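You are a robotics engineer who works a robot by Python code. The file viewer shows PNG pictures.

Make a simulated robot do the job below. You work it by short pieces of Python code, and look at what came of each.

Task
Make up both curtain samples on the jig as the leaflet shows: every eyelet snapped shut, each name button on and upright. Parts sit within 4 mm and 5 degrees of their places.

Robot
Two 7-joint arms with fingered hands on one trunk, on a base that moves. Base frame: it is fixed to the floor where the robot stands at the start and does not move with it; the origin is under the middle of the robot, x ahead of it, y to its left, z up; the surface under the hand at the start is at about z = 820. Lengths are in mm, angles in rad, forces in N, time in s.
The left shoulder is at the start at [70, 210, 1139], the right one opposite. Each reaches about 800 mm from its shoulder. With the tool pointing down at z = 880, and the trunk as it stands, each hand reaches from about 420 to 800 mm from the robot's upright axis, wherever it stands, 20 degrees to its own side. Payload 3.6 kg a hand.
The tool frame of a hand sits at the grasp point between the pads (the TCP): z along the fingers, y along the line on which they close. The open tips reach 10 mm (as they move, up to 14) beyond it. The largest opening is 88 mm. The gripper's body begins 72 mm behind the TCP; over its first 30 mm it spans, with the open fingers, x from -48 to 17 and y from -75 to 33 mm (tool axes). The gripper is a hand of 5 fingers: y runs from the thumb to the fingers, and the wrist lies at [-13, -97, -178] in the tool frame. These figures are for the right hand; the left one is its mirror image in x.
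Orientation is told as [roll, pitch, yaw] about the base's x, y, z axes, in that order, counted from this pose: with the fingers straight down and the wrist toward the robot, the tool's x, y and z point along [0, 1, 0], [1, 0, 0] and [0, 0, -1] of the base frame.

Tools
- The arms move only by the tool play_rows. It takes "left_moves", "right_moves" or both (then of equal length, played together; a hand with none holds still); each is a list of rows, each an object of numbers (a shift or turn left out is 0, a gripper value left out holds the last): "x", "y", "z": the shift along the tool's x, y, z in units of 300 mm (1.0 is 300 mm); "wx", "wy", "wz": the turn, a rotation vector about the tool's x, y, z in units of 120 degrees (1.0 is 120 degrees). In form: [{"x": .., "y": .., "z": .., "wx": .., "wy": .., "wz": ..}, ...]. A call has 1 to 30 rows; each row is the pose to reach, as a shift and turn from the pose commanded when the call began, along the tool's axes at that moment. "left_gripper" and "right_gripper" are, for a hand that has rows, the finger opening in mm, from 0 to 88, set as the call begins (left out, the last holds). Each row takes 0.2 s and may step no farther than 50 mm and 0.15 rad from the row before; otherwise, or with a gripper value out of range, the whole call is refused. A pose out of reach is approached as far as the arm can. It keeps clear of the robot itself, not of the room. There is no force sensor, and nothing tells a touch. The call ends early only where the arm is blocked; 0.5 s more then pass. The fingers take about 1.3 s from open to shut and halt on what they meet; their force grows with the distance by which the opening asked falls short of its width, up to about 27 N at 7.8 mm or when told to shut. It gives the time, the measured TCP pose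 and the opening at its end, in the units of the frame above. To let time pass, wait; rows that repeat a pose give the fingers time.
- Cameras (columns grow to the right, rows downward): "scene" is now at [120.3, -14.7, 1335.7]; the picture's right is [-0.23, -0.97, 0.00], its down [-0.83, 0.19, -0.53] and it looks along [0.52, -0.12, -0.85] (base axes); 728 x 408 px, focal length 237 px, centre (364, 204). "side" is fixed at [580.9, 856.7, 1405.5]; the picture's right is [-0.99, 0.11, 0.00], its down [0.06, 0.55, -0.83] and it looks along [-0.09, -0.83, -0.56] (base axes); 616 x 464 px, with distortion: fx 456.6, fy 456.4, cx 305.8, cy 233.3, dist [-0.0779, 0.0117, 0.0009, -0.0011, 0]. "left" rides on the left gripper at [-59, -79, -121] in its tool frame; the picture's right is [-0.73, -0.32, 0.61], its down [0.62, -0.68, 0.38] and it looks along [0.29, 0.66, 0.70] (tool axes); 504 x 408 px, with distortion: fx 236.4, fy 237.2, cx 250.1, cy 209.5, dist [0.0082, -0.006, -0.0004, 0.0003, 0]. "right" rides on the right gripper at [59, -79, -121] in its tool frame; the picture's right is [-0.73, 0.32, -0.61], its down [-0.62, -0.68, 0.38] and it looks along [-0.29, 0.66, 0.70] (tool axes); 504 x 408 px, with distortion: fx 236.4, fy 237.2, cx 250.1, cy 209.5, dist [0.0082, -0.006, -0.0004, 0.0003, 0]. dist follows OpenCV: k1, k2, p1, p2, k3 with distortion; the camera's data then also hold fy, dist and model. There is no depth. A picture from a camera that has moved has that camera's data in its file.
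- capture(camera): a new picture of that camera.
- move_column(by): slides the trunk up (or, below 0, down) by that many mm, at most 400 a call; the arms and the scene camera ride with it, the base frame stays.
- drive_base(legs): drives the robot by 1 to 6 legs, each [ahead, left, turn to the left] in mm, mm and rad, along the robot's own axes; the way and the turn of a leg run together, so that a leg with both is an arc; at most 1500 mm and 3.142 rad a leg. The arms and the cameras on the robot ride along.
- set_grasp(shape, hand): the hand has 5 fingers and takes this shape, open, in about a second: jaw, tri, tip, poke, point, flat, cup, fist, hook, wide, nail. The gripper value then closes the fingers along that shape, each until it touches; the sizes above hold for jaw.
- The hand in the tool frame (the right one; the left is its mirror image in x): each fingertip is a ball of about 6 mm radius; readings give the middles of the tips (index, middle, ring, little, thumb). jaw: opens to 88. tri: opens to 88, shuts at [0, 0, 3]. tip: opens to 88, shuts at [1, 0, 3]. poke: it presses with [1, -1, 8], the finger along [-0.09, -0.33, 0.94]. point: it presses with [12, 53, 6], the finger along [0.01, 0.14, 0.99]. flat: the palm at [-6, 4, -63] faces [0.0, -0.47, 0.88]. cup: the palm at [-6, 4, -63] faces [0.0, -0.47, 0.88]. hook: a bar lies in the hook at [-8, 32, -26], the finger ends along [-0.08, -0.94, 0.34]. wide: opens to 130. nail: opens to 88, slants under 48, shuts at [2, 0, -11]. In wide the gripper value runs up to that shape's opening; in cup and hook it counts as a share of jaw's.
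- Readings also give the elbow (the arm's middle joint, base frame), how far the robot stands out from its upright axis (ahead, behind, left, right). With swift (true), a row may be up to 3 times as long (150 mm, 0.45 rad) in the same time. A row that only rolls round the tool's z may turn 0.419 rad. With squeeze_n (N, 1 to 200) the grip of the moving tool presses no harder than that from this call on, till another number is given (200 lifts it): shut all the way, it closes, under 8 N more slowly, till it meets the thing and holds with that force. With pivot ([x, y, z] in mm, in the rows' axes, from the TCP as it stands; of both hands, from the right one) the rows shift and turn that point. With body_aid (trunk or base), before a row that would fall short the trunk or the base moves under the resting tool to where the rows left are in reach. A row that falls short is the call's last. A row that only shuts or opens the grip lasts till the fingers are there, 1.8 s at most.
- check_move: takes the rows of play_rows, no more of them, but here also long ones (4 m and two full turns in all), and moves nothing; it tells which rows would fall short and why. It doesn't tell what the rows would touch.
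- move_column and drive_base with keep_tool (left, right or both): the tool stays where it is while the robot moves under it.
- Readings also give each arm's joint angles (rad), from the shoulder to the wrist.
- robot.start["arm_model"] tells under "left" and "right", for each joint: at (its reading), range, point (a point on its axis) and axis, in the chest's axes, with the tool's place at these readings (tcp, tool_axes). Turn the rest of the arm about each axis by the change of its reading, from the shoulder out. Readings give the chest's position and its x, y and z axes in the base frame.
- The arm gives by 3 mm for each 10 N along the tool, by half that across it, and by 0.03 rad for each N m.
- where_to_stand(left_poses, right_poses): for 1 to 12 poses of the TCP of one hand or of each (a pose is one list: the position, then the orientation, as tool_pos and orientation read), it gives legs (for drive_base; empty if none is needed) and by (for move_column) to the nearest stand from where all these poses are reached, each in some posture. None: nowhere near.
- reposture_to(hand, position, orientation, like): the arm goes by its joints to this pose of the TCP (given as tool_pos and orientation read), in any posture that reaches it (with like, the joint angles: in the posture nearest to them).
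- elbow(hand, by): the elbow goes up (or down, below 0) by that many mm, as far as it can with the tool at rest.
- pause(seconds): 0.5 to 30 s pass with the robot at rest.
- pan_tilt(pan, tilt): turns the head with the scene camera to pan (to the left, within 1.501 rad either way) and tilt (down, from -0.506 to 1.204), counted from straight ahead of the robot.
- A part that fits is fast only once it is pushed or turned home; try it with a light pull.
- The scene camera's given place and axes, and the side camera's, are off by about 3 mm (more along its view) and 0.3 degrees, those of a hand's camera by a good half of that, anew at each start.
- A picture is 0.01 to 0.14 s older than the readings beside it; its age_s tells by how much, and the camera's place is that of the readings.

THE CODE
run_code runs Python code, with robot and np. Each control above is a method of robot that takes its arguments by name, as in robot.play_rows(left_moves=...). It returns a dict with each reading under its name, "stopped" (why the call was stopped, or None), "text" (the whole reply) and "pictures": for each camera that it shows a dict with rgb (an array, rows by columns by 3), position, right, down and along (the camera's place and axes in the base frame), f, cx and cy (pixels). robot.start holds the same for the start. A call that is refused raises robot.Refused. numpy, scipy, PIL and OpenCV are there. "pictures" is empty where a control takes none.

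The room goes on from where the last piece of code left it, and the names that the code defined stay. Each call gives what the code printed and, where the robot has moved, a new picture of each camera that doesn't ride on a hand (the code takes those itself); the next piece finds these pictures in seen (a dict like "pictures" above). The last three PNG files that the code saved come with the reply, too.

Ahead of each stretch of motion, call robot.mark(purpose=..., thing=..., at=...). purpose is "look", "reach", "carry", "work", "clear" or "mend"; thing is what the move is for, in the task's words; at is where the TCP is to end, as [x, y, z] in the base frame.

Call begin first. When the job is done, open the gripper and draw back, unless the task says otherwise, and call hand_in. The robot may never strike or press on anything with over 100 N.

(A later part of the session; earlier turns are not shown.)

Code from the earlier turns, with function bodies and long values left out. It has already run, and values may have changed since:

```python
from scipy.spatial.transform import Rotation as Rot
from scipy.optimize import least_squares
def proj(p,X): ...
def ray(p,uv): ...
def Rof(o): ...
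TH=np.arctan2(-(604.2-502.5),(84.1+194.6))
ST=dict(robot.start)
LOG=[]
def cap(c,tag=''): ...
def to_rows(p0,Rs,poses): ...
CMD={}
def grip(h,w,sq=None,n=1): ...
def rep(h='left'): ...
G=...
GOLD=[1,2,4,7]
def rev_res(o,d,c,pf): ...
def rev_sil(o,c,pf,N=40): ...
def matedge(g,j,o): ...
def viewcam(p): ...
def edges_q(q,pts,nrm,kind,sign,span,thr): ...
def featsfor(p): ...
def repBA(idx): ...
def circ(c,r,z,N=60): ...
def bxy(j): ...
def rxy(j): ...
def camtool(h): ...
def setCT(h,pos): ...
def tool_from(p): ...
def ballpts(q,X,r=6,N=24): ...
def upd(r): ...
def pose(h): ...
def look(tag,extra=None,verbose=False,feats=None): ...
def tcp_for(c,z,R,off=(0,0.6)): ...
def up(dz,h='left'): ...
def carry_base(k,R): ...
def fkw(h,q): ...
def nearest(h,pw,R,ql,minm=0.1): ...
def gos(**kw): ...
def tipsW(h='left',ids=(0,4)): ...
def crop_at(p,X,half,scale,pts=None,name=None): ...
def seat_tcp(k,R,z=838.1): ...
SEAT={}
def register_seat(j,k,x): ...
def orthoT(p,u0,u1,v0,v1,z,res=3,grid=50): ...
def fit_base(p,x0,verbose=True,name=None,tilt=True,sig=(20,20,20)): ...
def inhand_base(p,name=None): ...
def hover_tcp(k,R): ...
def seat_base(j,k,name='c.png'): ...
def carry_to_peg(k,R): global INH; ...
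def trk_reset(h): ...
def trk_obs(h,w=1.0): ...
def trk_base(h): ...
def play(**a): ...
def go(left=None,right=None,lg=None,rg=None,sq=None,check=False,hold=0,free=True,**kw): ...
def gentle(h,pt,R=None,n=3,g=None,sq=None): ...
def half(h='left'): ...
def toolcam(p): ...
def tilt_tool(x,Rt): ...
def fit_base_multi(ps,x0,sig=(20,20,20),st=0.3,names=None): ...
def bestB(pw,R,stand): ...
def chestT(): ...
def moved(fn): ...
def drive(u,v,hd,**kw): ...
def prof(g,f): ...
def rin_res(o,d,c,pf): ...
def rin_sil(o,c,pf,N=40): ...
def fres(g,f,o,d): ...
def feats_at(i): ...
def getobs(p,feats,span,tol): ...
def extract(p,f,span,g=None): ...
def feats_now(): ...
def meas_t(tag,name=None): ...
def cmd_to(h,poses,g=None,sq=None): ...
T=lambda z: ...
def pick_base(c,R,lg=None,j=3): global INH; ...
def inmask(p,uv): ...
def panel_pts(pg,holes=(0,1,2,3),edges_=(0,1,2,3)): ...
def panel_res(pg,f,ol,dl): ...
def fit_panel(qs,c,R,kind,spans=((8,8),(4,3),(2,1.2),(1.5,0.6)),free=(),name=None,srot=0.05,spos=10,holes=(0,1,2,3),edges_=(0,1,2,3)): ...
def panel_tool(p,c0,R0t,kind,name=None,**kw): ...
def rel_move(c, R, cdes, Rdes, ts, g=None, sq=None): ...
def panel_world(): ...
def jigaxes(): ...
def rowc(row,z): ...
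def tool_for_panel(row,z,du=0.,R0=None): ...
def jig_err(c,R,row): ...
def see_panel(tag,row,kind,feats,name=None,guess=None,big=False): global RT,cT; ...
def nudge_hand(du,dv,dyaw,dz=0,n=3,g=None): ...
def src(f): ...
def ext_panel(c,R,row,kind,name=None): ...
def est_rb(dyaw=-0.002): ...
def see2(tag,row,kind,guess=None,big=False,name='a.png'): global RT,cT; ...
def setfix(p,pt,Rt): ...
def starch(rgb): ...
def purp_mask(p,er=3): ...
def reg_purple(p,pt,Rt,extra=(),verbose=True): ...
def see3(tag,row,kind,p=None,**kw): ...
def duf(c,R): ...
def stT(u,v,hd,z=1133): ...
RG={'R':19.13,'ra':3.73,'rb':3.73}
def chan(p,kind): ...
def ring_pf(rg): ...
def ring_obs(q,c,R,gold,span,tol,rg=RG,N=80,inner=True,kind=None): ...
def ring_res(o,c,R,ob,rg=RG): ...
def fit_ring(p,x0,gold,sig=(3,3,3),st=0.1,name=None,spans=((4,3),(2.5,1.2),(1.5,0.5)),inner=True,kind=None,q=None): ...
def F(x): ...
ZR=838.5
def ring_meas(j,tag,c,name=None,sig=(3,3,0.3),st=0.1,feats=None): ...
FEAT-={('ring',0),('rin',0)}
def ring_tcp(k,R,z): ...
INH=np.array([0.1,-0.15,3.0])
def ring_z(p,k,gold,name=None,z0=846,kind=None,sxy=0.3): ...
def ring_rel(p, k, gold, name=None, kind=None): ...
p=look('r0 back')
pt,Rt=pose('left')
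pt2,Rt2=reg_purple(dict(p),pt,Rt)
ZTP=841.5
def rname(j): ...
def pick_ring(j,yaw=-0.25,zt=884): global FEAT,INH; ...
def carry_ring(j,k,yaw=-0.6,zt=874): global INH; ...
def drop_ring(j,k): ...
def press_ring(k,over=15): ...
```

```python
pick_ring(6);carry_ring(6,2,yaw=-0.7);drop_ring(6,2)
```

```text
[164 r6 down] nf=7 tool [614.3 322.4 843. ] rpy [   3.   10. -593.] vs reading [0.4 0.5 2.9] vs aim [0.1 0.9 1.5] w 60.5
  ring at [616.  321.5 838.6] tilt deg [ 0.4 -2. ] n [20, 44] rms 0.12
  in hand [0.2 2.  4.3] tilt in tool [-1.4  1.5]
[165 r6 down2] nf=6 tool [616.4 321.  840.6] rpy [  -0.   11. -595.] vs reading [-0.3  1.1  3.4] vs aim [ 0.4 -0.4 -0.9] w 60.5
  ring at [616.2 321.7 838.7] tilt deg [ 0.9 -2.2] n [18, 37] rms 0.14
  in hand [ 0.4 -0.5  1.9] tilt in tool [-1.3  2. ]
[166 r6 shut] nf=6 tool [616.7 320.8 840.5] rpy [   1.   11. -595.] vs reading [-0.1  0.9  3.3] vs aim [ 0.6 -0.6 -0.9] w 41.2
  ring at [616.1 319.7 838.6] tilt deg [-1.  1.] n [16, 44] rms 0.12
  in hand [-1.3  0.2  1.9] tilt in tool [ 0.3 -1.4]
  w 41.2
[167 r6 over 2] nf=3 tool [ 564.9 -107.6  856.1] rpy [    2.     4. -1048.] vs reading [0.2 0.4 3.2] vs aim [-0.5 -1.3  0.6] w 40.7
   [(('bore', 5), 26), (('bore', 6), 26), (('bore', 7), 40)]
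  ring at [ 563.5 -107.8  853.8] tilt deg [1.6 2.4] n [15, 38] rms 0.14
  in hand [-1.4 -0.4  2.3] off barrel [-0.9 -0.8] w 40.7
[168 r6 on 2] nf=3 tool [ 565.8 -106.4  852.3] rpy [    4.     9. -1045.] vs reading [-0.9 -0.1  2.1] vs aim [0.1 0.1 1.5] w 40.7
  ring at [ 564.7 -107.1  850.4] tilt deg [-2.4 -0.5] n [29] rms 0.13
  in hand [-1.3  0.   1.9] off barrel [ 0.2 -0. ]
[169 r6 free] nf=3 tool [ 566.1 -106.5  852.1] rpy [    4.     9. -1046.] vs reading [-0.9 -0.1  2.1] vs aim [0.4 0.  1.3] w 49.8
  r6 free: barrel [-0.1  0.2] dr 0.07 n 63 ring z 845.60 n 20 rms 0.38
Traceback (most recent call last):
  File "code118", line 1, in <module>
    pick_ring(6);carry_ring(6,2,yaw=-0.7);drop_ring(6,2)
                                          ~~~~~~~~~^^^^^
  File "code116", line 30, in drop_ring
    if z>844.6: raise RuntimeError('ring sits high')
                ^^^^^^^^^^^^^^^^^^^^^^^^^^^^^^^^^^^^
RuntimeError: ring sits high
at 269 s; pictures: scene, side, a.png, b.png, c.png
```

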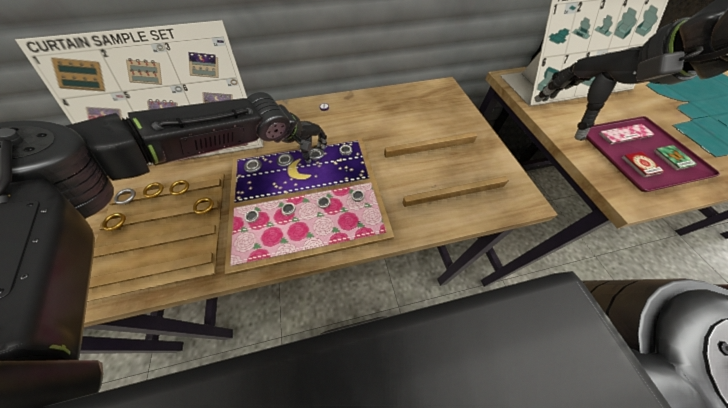

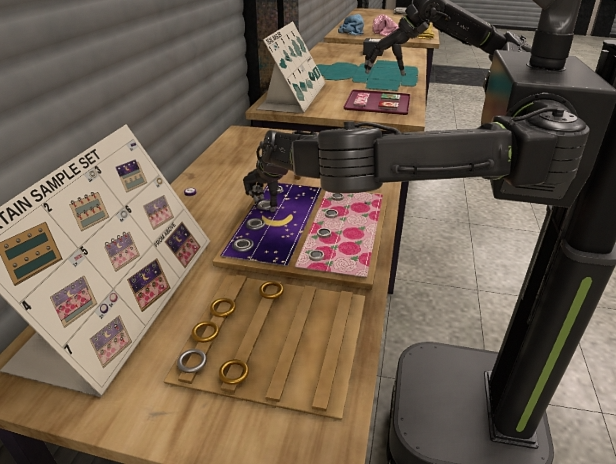

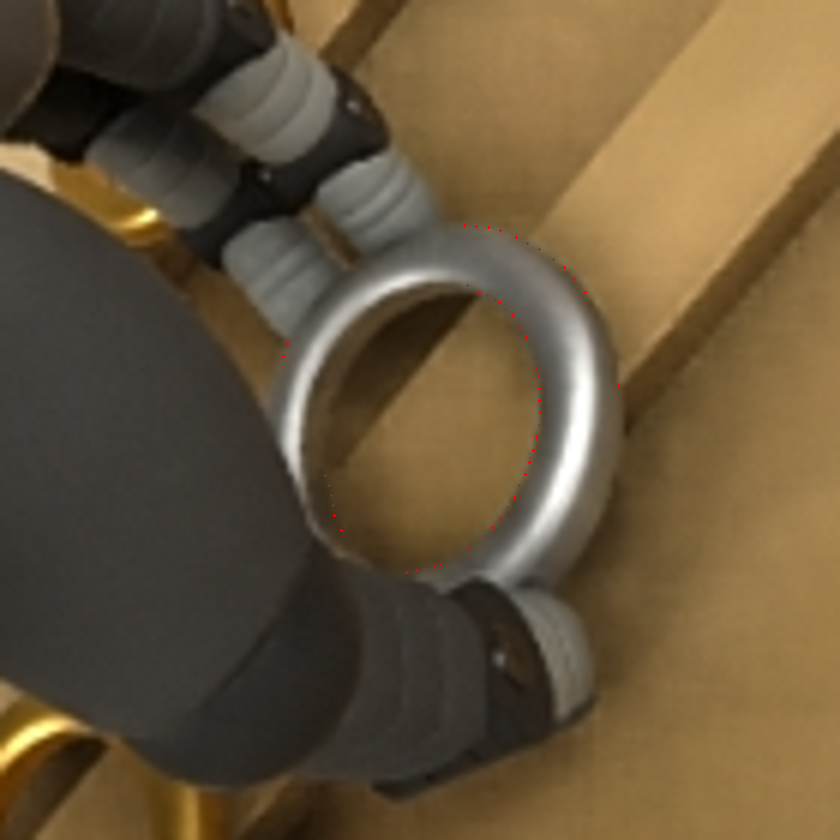

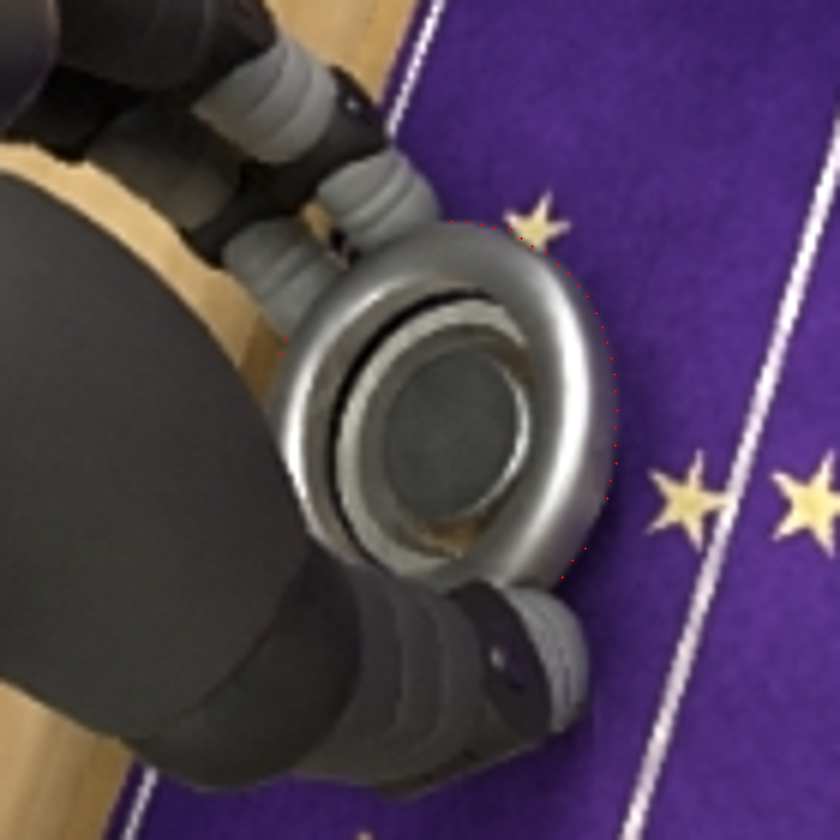

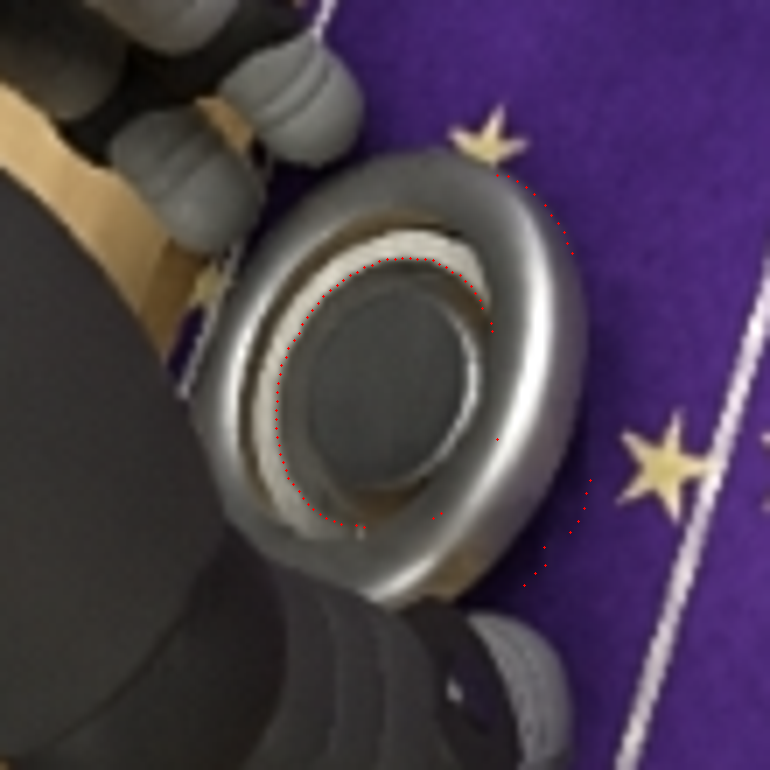

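```python
p=LOG[169];pt,Rt=pose('left');b=np.r_[bxy(SEAT[2]),846.6]
vd=(viewcam(p)['position']-b)[:2];vd/=np.linalg.norm(vd);ax=np.array([vd[1],-vd[0]])
for tl in (0.12,0.2):
    x=fit_ring(p,np.r_[b[:2]-vd*1,847,ax*tl],False,sig=(1.5,1.5,3),st=0.15,name='a.png',spans=((6,5),(4,3),(2.5,1.2),(1.5,0.5)))
    n=Rot.from_rotvec([x[3],x[4],0]).as_matrix()[:,2];print('off barrel (tool xy)',(Rt.T@(x[:3]-b))[:2],'z',x[2],'high side dir in tool',(Rt.T@-n)[:2],'barrel in tool',Rt.T@(b-pt))
sd=cap('side','r6 tilt');sd['fix']=LOG[1]['fix'];crop_at(sd,b,25,14,None,'b.png');rep()
```

```text
ring at [ 564.5 -108.5  850.3] tilt deg [1.6 0. ] n [15, 41] rms 0.17
off barrel (tool xy) [-0.7  1.2] z 850.260173671699 high side dir in tool [ 0. -0.] barrel in tool [-1.7 -0.3  5.5]
  ring at [ 564.6 -108.6  849.8] tilt deg [0.6 0.2] n [15, 36] rms 0.15
off barrel (tool xy) [-0.6  1.4] z 849.8406870821107 high side dir in tool [-0. -0.] barrel in tool [-1.7 -0.3  5.5]
left t=268.6 pos [ 566.1 -106.5  852.1] T [568.3  94.  852.1] ori [0.002, 0.003, -1.054] w 49.8 tips [[-8.1, 30.6, 3.9], [6.7, 29.9, 2.8], [0.1, -31.7, 3.2]] err [0.4 0.  1.3]
at 269 s; pictures: a.png, b.png
```

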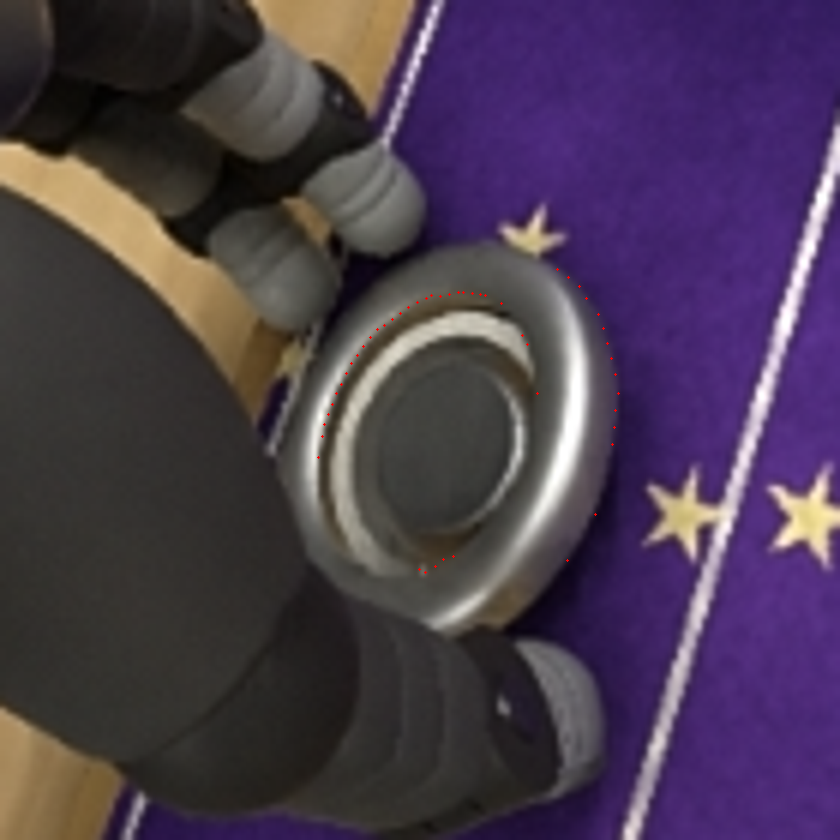

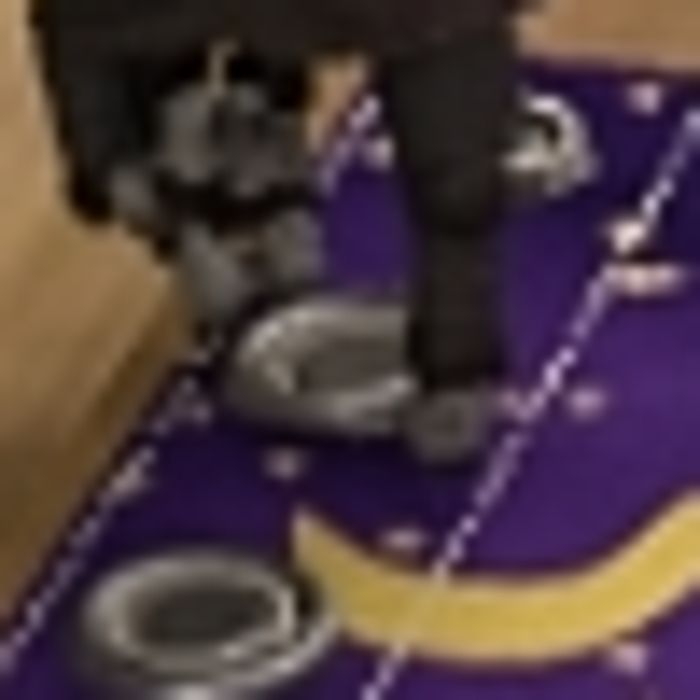

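```python
q=viewcam(p);m=proj(q,np.r_[bxy(SEAT[2])+[-0.1,0.2],845.6])[0];o0=np.array([int(m[0]-55),int(m[1]-55)])
tp=lambda L:(np.array(L,float)+0.5)/7-0.5+o0
outer=tp([(430,152),(510,180),(570,255),(588,330),(578,410),(540,500),(480,578),(195,400),(218,310),(280,225),(350,170)])
inner=tp([(485,270),(495,330),(482,410),(440,480),(380,528),(320,543)])
ob=[(0,outer,ray(q,outer)),(1,inner,ray(q,inner))]
for sg in (-1,1):
    s=least_squares(lambda x:np.r_[ring_res(q['position'],x[:3],Rot.from_rotvec([x[3],x[4],0]).as_matrix(),ob)/0.3,(x[:3]-b)/5],np.r_[b,ax*0.15*sg]);x=s.x
    n=Rot.from_rotvec([x[3],x[4],0]).as_matrix()[:,2];print(s.cost,'off (tool)',Rt.T@(x[:3]-b),'z',x[2],'tilt',np.degrees(np.arccos(n[2])),'high side in tool',(Rt.T@-n)[:2]/np.linalg.norm(n[:2]))
Rr=Rot.from_rotvec([x[3],x[4],0]).as_matrix();ol=Rr.T@(q['position']-x[:3]);pf=ring_pf(RG)
P_=np.vstack([rev_sil(ol,np.zeros(2),pf[0],80)[0],rin_sil(ol,np.zeros(2),pf[1],80)[0]])@Rr.T+x[:3];crop_at(p,b,55,7,proj(q,P_),'a.png');
```

```text
5.941997570378471 off (tool) [-0.3  0.1 -2. ] z 848.6334703391761 tilt 8.16338137355876 high side in tool [-0.3 -0.9]
5.941997570378396 off (tool) [-0.3  0.1 -2. ] z 848.6334708155877 tilt 8.163381622583731 high side in tool [-0.3 -0.9]
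at 269 s; pictures: a.png
```

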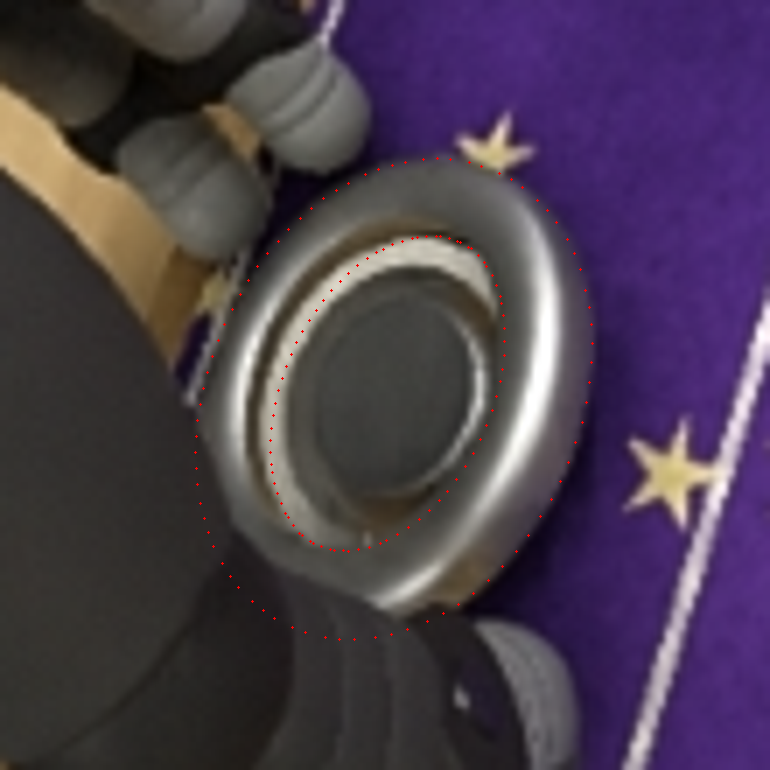

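```python
robot.mark(purpose='mend',thing='silver ring perched on the barrel lip',at=(pt+Rt@np.array([-1.8,-4.4,0])).tolist())
gentle('left',pt+Rt@np.array([-1.8,-4.6,0.6]),n=3)
p=look('r6 nudged');z=ring_rel(p,2,False,'c.png');pt,Rt=pose('left');print(Rt.T@(b-pt));rep()
```

```text
[171 r6 nudged] nf=3 tool [ 562.4 -103.6  852.3] rpy [    4.     1. -1048.] vs reading [-0.2  1.1  1.5] vs aim [ 0.2 -0.2  0.7] w 47.8
  r6 nudged: barrel [0.2 0.1] dr 0.07 n 90 ring z 840.82 n 46 rms 0.31
[0.  4.  5.7]
left t=269.8 pos [ 562.4 -103.6  852.3] T [563.8  95.4 852.3] ori [0.002, -0.004, -1.052] w 47.8 tips [[-7.7, 28.3, 4.4], [7.7, 29.6, 2.9], [0.9, -29.4, 3.2]] err [ 0.2 -0.2  0.7]
at 270 s; pictures: scene, side, c.png
```

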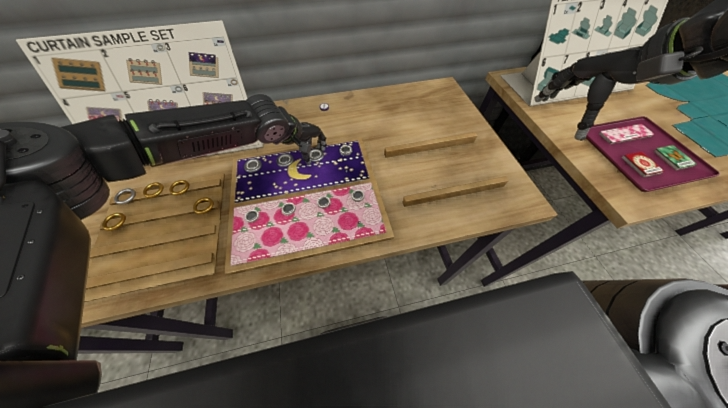

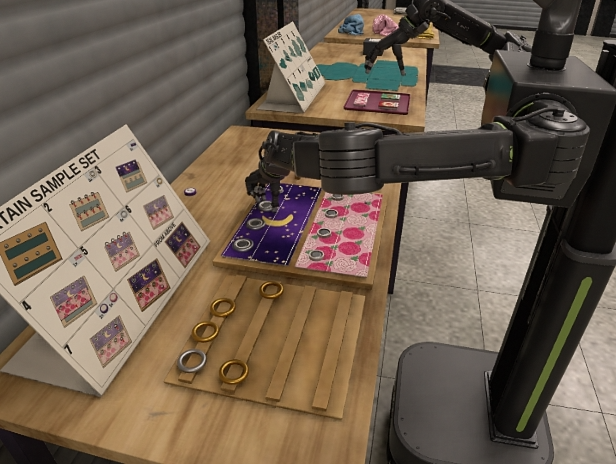

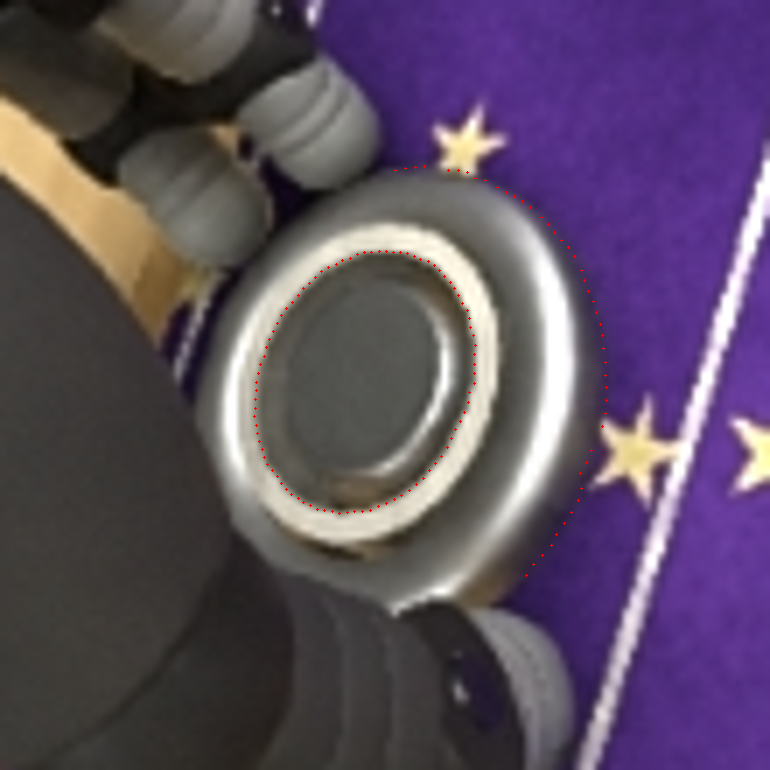

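```python
def ring_off(p,k,gold,name=None,kind=None,z=843.0):
    q=viewcam(p);o=q['position'];c=np.r_[bxy(SEAT[k]),846.55];pf=np.array([[G['bri'],0.]])
    for span in (2,1.2):
        pts,n=circ(c[:2],G['bri'],c[2],90);uv=edges_q(q,pts,n,'lum',1,span,10);uv=uv[~inmask(q,uv)];d=ray(q,uv)
        s=least_squares(lambda x:rev_res(o-np.r_[x[:2],c[2]],d,np.zeros(2),pf+[x[2],0])/0.1,np.r_[c[:2],0],loss='cauchy');c[:2]=s.x[:2]
    x=np.r_[c[:2],z];rg=dict(RG,R=RG['R']+0.35)
    for span,tol in ((3,3),(1.5,0.8)):
        ob=ring_obs(q,x,np.eye(3),gold,span,tol,rg=rg,N=120,inner=False,kind=kind)
        s=least_squares(lambda w:ring_res(o,np.r_[w,z],np.eye(3),ob,rg)/0.1,x[:2],loss='cauchy');x[:2]=s.x
    print('  %s: ring off barrel'%p['tag'],np.round(x[:2]-c[:2],2),'n %d rms %.2f'%(len(ob[0][1]),np.std(s.fun)*0.1))
    if name: crop_at(p,x,55,7,np.vstack([uv,ob[0][1]]),name)
    return x[:2]-c[:2]
press_ring(2)
for i,k in ((144,0),(150,0),(156,0),(161,1),(162,1),(163,1),(171,2),(172,2),(173,2)): ring_off(LOG[i],k,False)
```

```text
[172 prepress 2] nf=3 tool [ 564.8 -106.9  857.2] rpy [    3.     6. -1048.] vs reading [0.9 0.2 2.9] vs aim [ 0.2  0.4 -2. ] w 25.7
  barrel in tool [-0.4 -0.  11.2] tips [[-8.5, 19.0, 3.4], [8.0, 23.1, 2.3], [1.1, -21.1, 2.0]]
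[173 press 2] nf=3 tool [ 564.8 -107.4  856.4] rpy [    5.    -3. -1046.] vs reading [ 0.3 -0.5  2.6] vs aim [ 0.3 -0.  -2.8] w 30.8
  chest gave [-4.9  0.5 -4.1] tips [[-6.9, 19.0, 2.0], [7.7, 22.6, 3.4], [0.7, -21.6, 1.9]]
  r0 free: ring off barrel [-0.  0.] n 55 rms 0.12
  r0 after: ring off barrel [ 0.2 -0.2] n 85 rms 0.20
  r0 back: ring off barrel [ 0.2 -0.2] n 89 rms 0.24
  r5 free: ring off barrel [ 0.3 -0.1] n 64 rms 0.18
  prepress 1: ring off barrel [ 0. -0.] n 54 rms 0.24
  press 1: ring off barrel [-0.1  0. ] n 52 rms 0.25
  r6 nudged: ring off barrel [-0.7  1. ] n 54 rms 0.27
  prepress 2: ring off barrel [0.2 0.3] n 52 rms 0.25
  press 2: ring off barrel [-0.1  0.1] n 54 rms 0.26
at 274 s; pictures: scene, side, a.png
```

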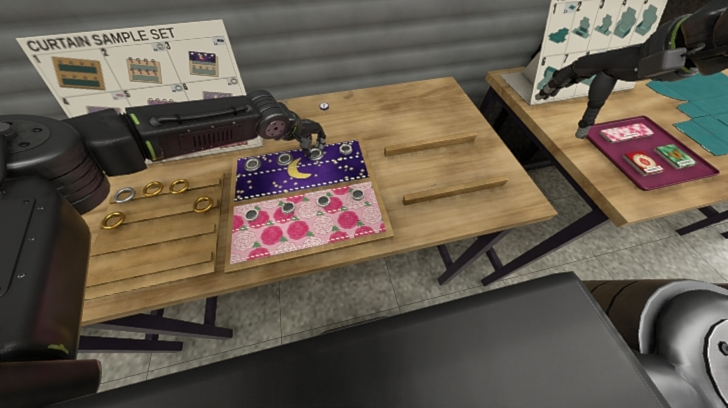

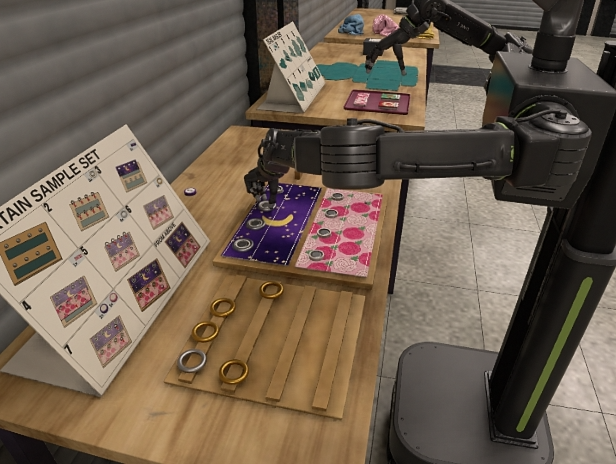

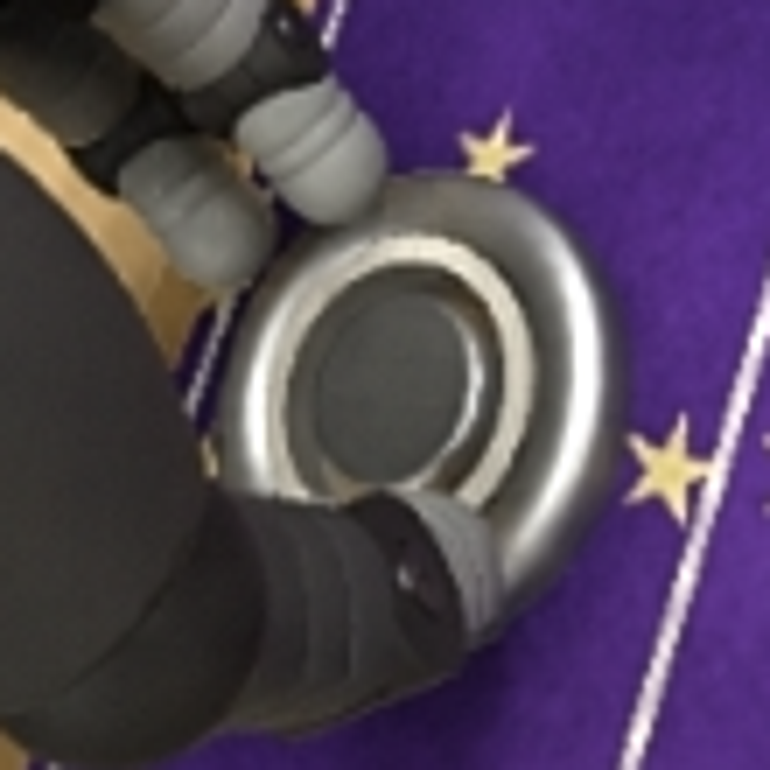

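```python
ZTP=841.7
def pick_ring(j,yaw=-0.25,zt=884):
    global INH,FEAT
    R=Rof([0,0,TH+yaw]);tgt=tcp_for(rxy(j),ZTP-0.5,R,(0,0.0));half();p0,R0_=pose('left')
    robot.mark(purpose='reach',thing=rname(j),at=tgt.tolist())
    gos(left=[(np.r_[p0[:2],max(zt,p0[2]+3)],R0_),(np.r_[tgt[:2],zt],R),(tgt,R)],blend=20,vmax=45,acc=9,vend=2,vstart=5,lg=60)
    p,pt,Rt,o,x=ring_meas(j,'down',[*rxy(j),ZR],sig=(3,3,0.3),st=0.02);e=np.array([o[0],o[1],pt[2]-ZTP])
    if abs(e[0])>1.7 or abs(e[1])>2.5 or abs(e[2])>1.0:
        gentle('left',pt+Rt@(e*[1,1,0.65]),n=2);p,pt,Rt,o,x=ring_meas(j,'down2',x,sig=(3,3,0.3),st=0.02)
        if abs(pt[2]-ZTP)>1.3 or abs(o[0])>2: raise RuntimeError('off at pick')
    FEAT-={('ring',j),('rin',j)}
    grip('left',38.5,sq=3);p,pt,Rt,INH,x=ring_meas(j,'shut',x,'a.png',sig=(2,2,0.5));print('  w',ST['left_grip_width'])
    if abs(ST['left_grip_width']-40.5)>2.5 or np.abs(tilt_tool(x,Rt)).max()>6 or abs(INH[2]-3)>2: raise RuntimeError('odd grip')
def drop_ring(j,k):
    pt,Rt=pose('left');t=ring_tcp(k,Rt,848);t[2]=849.9;d=t-pt
    path=[(pt+[d[0]*1.1,d[1]*1.1,d[2]*f],Rt) for f in (0.25,0.55,0.85,1.0)]
    play(left_moves=to_rows(pt,Rt,path));CMD['left']=(t,Rt)
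    p=look('r%d on %d'%(j,k));pt,Rt=pose('left');x=fit_ring(p,pt+Rt@INH,j in GOLD,sig=(0.5,0.5,0.5),st=0.05,name='b.png',inner=False);off=x[:2]-bxy(SEAT[k]);print('  in hand',Rt.T@(x[:3]-pt),'off barrel',off)
    if np.linalg.norm(off)>1.1 or np.abs(x[3:]).max()>0.12 or x[2]>849.3: raise RuntimeError('not centred')
    grip('left',49);p=look('r%d free'%j);z=ring_rel(p,k,j in GOLD,'c.png')
    if z>844.6: raise RuntimeError('ring sits high')
def press_ring(k,over=15):
    robot.mark(purpose='work',thing='snap the eyelet shut',at=[float(a) for a in np.r_[bxy(SEAT[k]),857]])
    pt,Rt=pose('left');t=np.r_[bxy(SEAT[k]),860.5]-Rt@np.array([0,-0.3,0]);gentle('left',t,n=2)
    grip('left',27,sq=200);p=look('prepress %d'%k);pt,Rt=pose('left');o=Rt.T@(np.r_[bxy(SEAT[k]),846]-pt);c0=np.array(ST['chest position']);print('  barrel in tool',o,'tips',np.array(ST['left_fingertips'])[[0,1,4]].tolist())
    if np.linalg.norm(o[:2])>2.5: raise RuntimeError('off for press')
    D=pt[2]-858.5+over
    play(left_moves=to_rows(pt,Rt,[(pt-[0,0,D*f],Rt) for f in (0.2,0.4,0.55,0.7,0.85,1)]))
    p=look('press %d'%k);print('  chest gave',np.array(ST['chest position'])-c0,'tips',np.array(ST['left_fingertips'])[[0,1,4]].tolist());ring_off(p,k,k>=4,'a.png')
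pick_ring(3);carry_ring(3,3,yaw=-0.75);drop_ring(3,3)
```

```text
[174 r3 down] nf=7 tool [705.2 355.8 841.8] rpy [   7.   -6. -607.] vs reading [1.1 1.9 3. ] vs aim [0.6 0.6 0.6] w 63.5
  ring at [703.8 355.  838.5] tilt deg [-0.4  0.2] n [21, 52] rms 0.12
  in hand [-1.5 -0.7  3.3] tilt in tool [-0.1 -0.4]
[175 r3 shut] nf=6 tool [705.3 355.7 841.4] rpy [   7.   -4. -608.] vs reading [1.2 1.8 2.6] vs aim [0.8 0.5 0.2] w 39.7
  ring at [704.4 354.9 838.5] tilt deg [0.2 0.9] n [15, 48] rms 0.12
  in hand [-1.2 -0.2  2.9] tilt in tool [ 0.8 -0.4]
  w 39.7
[176 r3 over 3] nf=2 tool [ 536.9 -187.6  858. ] rpy [   -2.   -10. -1093.] vs reading [0.4 1.5 2.5] vs aim [-0.4 -0.7  1.6] w 40.5
   [(('bore', 6), 24), (('bore', 7), 27)]
  ring at [ 535.6 -187.4  854.9] tilt deg [1.4 0.5] n [19, 24] rms 0.14
  in hand [-1.1 -0.8  3.1] off barrel [-0.5 -0.2] w 40.5
[177 r3 on 3] nf=2 tool [ 537.7 -187.   852.9] rpy [   -2.    -7. -1093.] vs reading [0.8 1.7 2.7] vs aim [0.3 0.2 3. ] w 40.5
  ring at [ 536.6 -186.9  850. ] tilt deg [-1.8 -1.1] n [28] rms 0.12
  in hand [-0.9 -0.5  2.9] off barrel [0.5 0.3]
Traceback (most recent call last):
  File "code123", line 30, in <module>
    pick_ring(3);carry_ring(3,3,yaw=-0.75);drop_ring(3,3)
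                                           ~~~~~~~~~^^^^^
  File "code123", line 19, in drop_ring
    if np.linalg.norm(off)>1.1 or np.abs(x[3:]).max()>0.12 or x[2]>849.3: raise RuntimeError('not centred')
                                                                          ^^^^^^^^^^^^^^^^^^^^^^^^^^^^^^^^^
RuntimeError: not centred
at 285 s; pictures: scene, side, a.png, b.png
```

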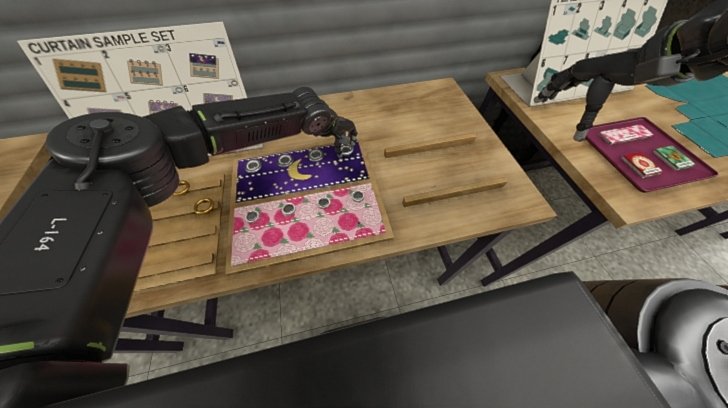

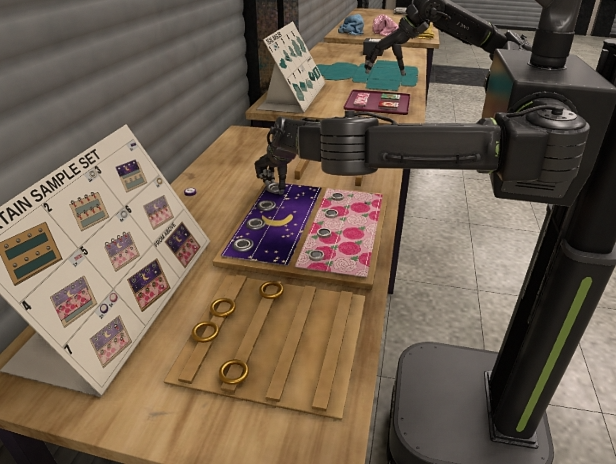

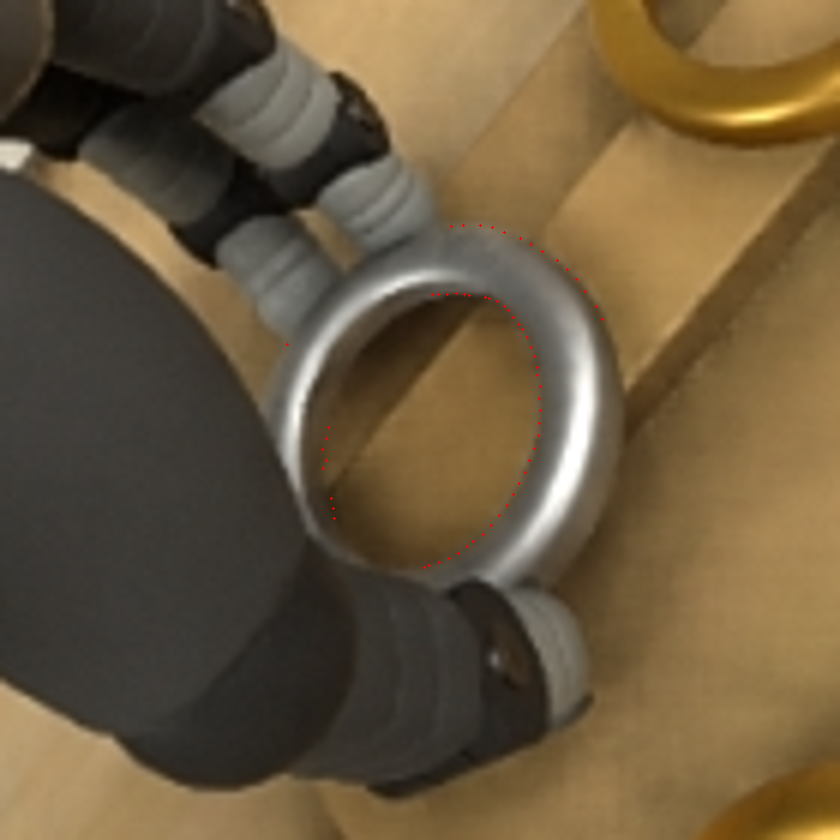

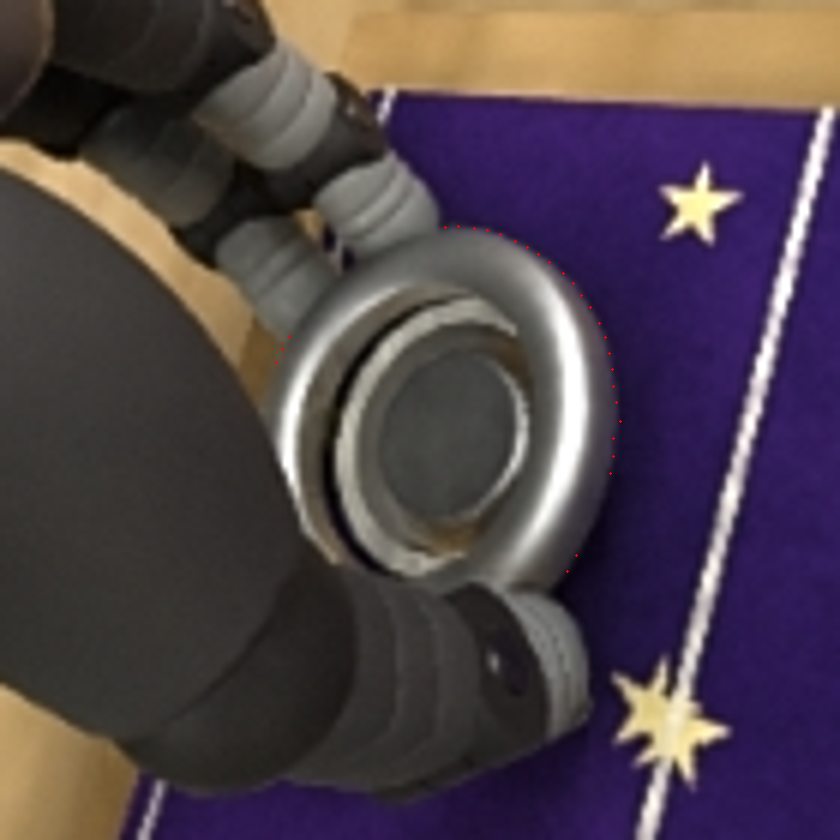

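```python
print(ST['chest position'],LOG[176]['st']['chest position'],ST['left_fingertips'])
RGs=dict(R=19.1,ra=4.15,rb=3.85)
def fit_ring2(p,x0,gold,rg,sig=(3,3,3),st=0.1,name=None,spans=((4,3),(2.5,1.2),(1.5,0.5)),inner=True,kind=None,verbose=True):
    q=viewcam(p);o=q['position'];x0=np.r_[np.array(x0,float),0,0][:5];x=x0.copy()
    loc=lambda x:(x[:3],Rot.from_rotvec([x[3],x[4],0]).as_matrix())
    for span,tol in spans:
        ob=ring_obs(q,*loc(x),gold,span,tol,rg=rg,inner=inner,kind=kind)
        def F(x):
            r=ring_res(o,*loc(x),ob,rg)/0.2;r=np.sign(r)*np.sqrt(np.log1p(r*r) if span<4 else 2*(np.sqrt(1+r*r)-1))*0.4
            return np.r_[r,(x[3:]-x0[3:])/st,(x[:3]-x0[:3])/sig]
        s=least_squares(F,x);x=s.x
    if verbose: print('  ring at',x[:3],'tilt deg',np.degrees(x[3:]),'n',[len(o_[1]) for o_ in ob],'rms %.2f'%(np.std(s.fun[:-5])*0.5))
    if name: crop_at(p,x[:3],70,6,np.vstack([o_[1] for o_ in ob]),name)
    return x
for i,j in ((140,0),(158,5),(166,6),(175,3)):
    l=LOG[i];pt_,Rt_=tool_from(l);x=fit_ring2(l,[*rxy(j),837.7],False,RG,sig=(3,3,0.05),st=0.01,verbose=False);print(i,'in hand (ring on rail at 837.7)',Rt_.T@(x[:3]-pt_))
for i,k,j,ih in ((143,0,0,140),(160,1,5,158),(168,2,6,166),(177,3,3,175)):
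    l=LOG[ih];pt_,Rt_=tool_from(l);x=fit_ring2(l,[*rxy(j),837.7],False,RG,sig=(3,3,0.05),st=0.01,verbose=False);o=Rt_.T@(x[:3]-pt_)
    l=LOG[i];pt_,Rt_=tool_from(l);x=fit_ring2(l,pt_+Rt_@o,False,RG,sig=(2,2,0.05),st=0.01,verbose=False);print(i,'z',x[2],'off in tool',(Rt_.T@(x[:3]-np.r_[bxy(SEAT[k]),x[2]]))[:2],'from grip only',(Rt_.T@(pt_+Rt_@o-np.r_[bxy(SEAT[k]),x[2]]))[:2])
```

```text
[-2.1, 88.0, 1135.0] [-0.2, 87.1, 1135.7] [[-7.5, 24.9, 3.2], [7.9, 24.7, 2.9], [20.7, -5.0, -51.4], [31.0, -6.6, -54.8], [0.3, -29.0, 3.8]]
140 in hand (ring on rail at 837.7) [0.5 0.6 3.6]
158 in hand (ring on rail at 837.7) [-1.1  0.5  4.3]
166 in hand (ring on rail at 837.7) [-0.9  0.8  2.8]
175 in hand (ring on rail at 837.7) [-0.9  0.4  3.7]
143 z 847.602636404154 off in tool [-0.2 -0.4] from grip only [0.3 0.5]
160 z 847.9802420888273 off in tool [ 0.1 -0.7] from grip only [1.  0.4]
168 z 849.4614061649406 off in tool [0.4 0. ] from grip only [0.6 0.9]
177 z 849.1623782337499 off in tool [0.8 0.7] from grip only [0.6 0.9]
at 285 s; pictures: none, as the robot has not moved
```

```python
pt,Rt=pose('left');gentle('left',pt+Rt@np.array([-0.9,-1.6,-1.3]),n=2)
def ring_on(j,k,tag):
    p=look(tag);pt,Rt=pose('left');x=fit_ring2(p,pt+Rt@(INH+[0.3,0.5,0.8]),j in GOLD,RG,sig=(2,2,0.05),st=0.01,name='b.png',verbose=False);b=np.r_[bxy(SEAT[k]),x[2]]
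    o1=(Rt.T@(x[:3]-b))[:2];o2=(Rt.T@(pt+Rt@INH-b))[:2];print('  z %.1f'%x[2],'off (fit)',o1,'off (grip)',o2,'chest',ST['chest position']);return pt,Rt,x,o1,o2
pt,Rt,x,o1,o2=ring_on(3,3,'r3 on again')
if -1.3<(o1[1]+o2[1])/2<-0.2 and abs(o1[0]+o2[0])/2<0.8:
    grip('left',49);p=look('r3 free');z=ring_rel(p,3,False,'c.png')
```

```text
[178 r3 on again] nf=2 tool [ 536.8 -186.3  852.8] rpy [   -1.    -6. -1094.] vs reading [-0.1  0.2  2.7] vs aim [ 0.7 -0.3 -1.4] w 40.0
  z 849.0 off (fit) [0.7 0.3] off (grip) [-0. -1.] chest [-1.7, 87.5, 1134.9]
[179 r3 free] nf=2 tool [ 536.8 -186.   852.4] rpy [   -2.    -3. -1090.] vs reading [0.3 0.1 2.6] vs aim [ 0.7 -0.1 -1.8] w 49.7
  r3 free: barrel [0.  0.1] dr 0.11 n 90 ring z 842.89 n 40 rms 0.27
at 287 s; pictures: scene, side, b.png, c.png
```

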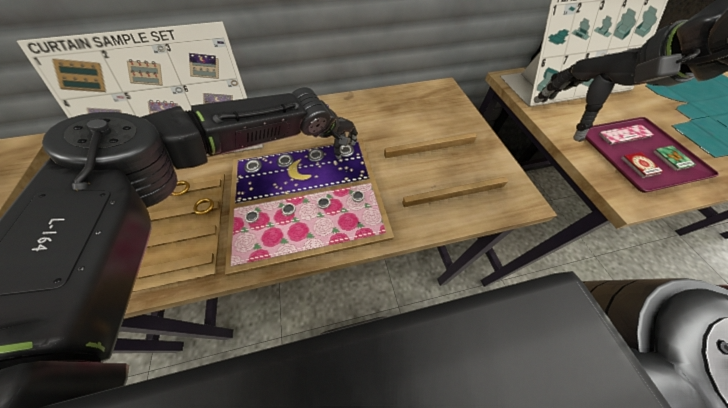

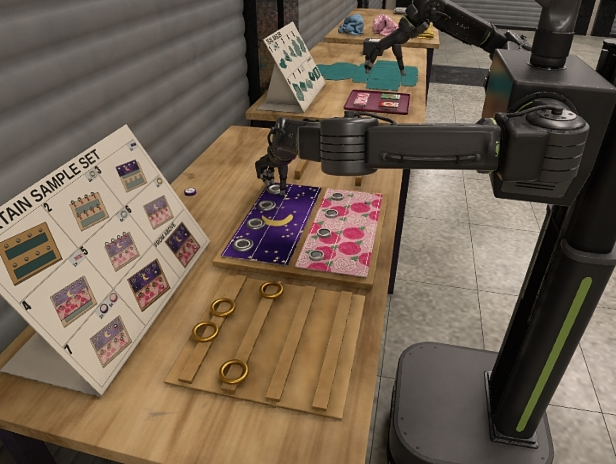

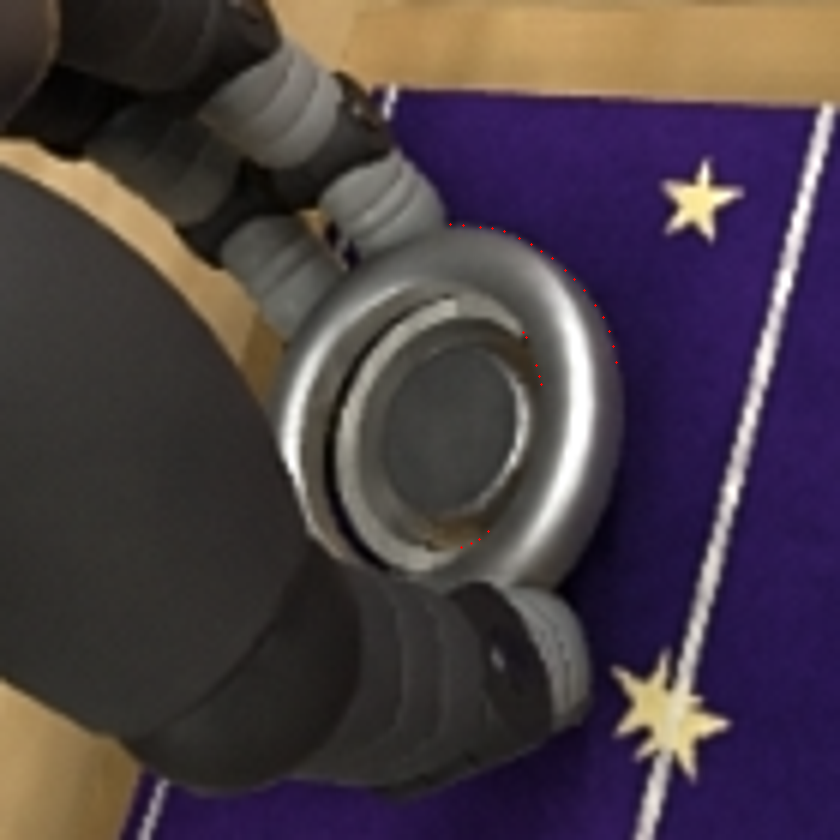

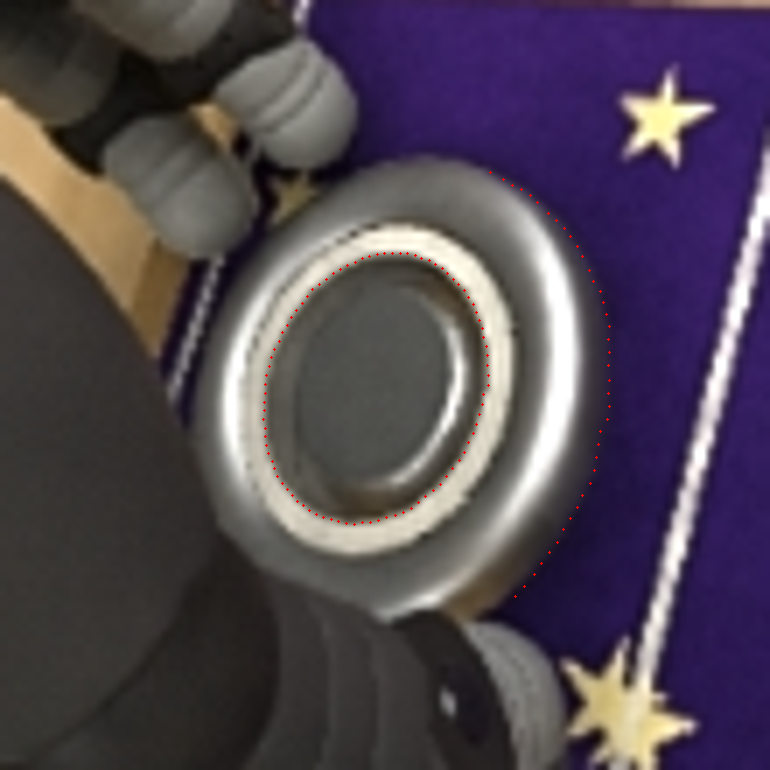

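```python
press_ring(3)
```

```text
[180 prepress 3] nf=2 tool [ 535.8 -187.3  859. ] rpy [   -2.    -5. -1091.] vs reading [0.6 0.3 1.5] vs aim [-0.4  0.2 -1.5] w 25.4
  barrel in tool [ 0.3 -0.  13. ] tips [[-7.5, 18.8, 2.3], [7.9, 19.0, 2.9], [0.6, -18.8, 2.0]]
[181 press 3] nf=2 tool [ 534.9 -187.3  857.7] rpy [   -4.    -5. -1091.] vs reading [-0.1 -0.   3.4] vs aim [-1.3  0.2 -2.8] w 27.6
  chest gave [-4.2  2.3 -0.9] tips [[-6.8, 20.3, 3.0], [6.9, 15.1, 0.7], [0.4, -18.2, 1.1]]
  press 3: ring off barrel [-0.3  0.2] n 45 rms 0.19
at 291 s; pictures: scene, side, a.png
```

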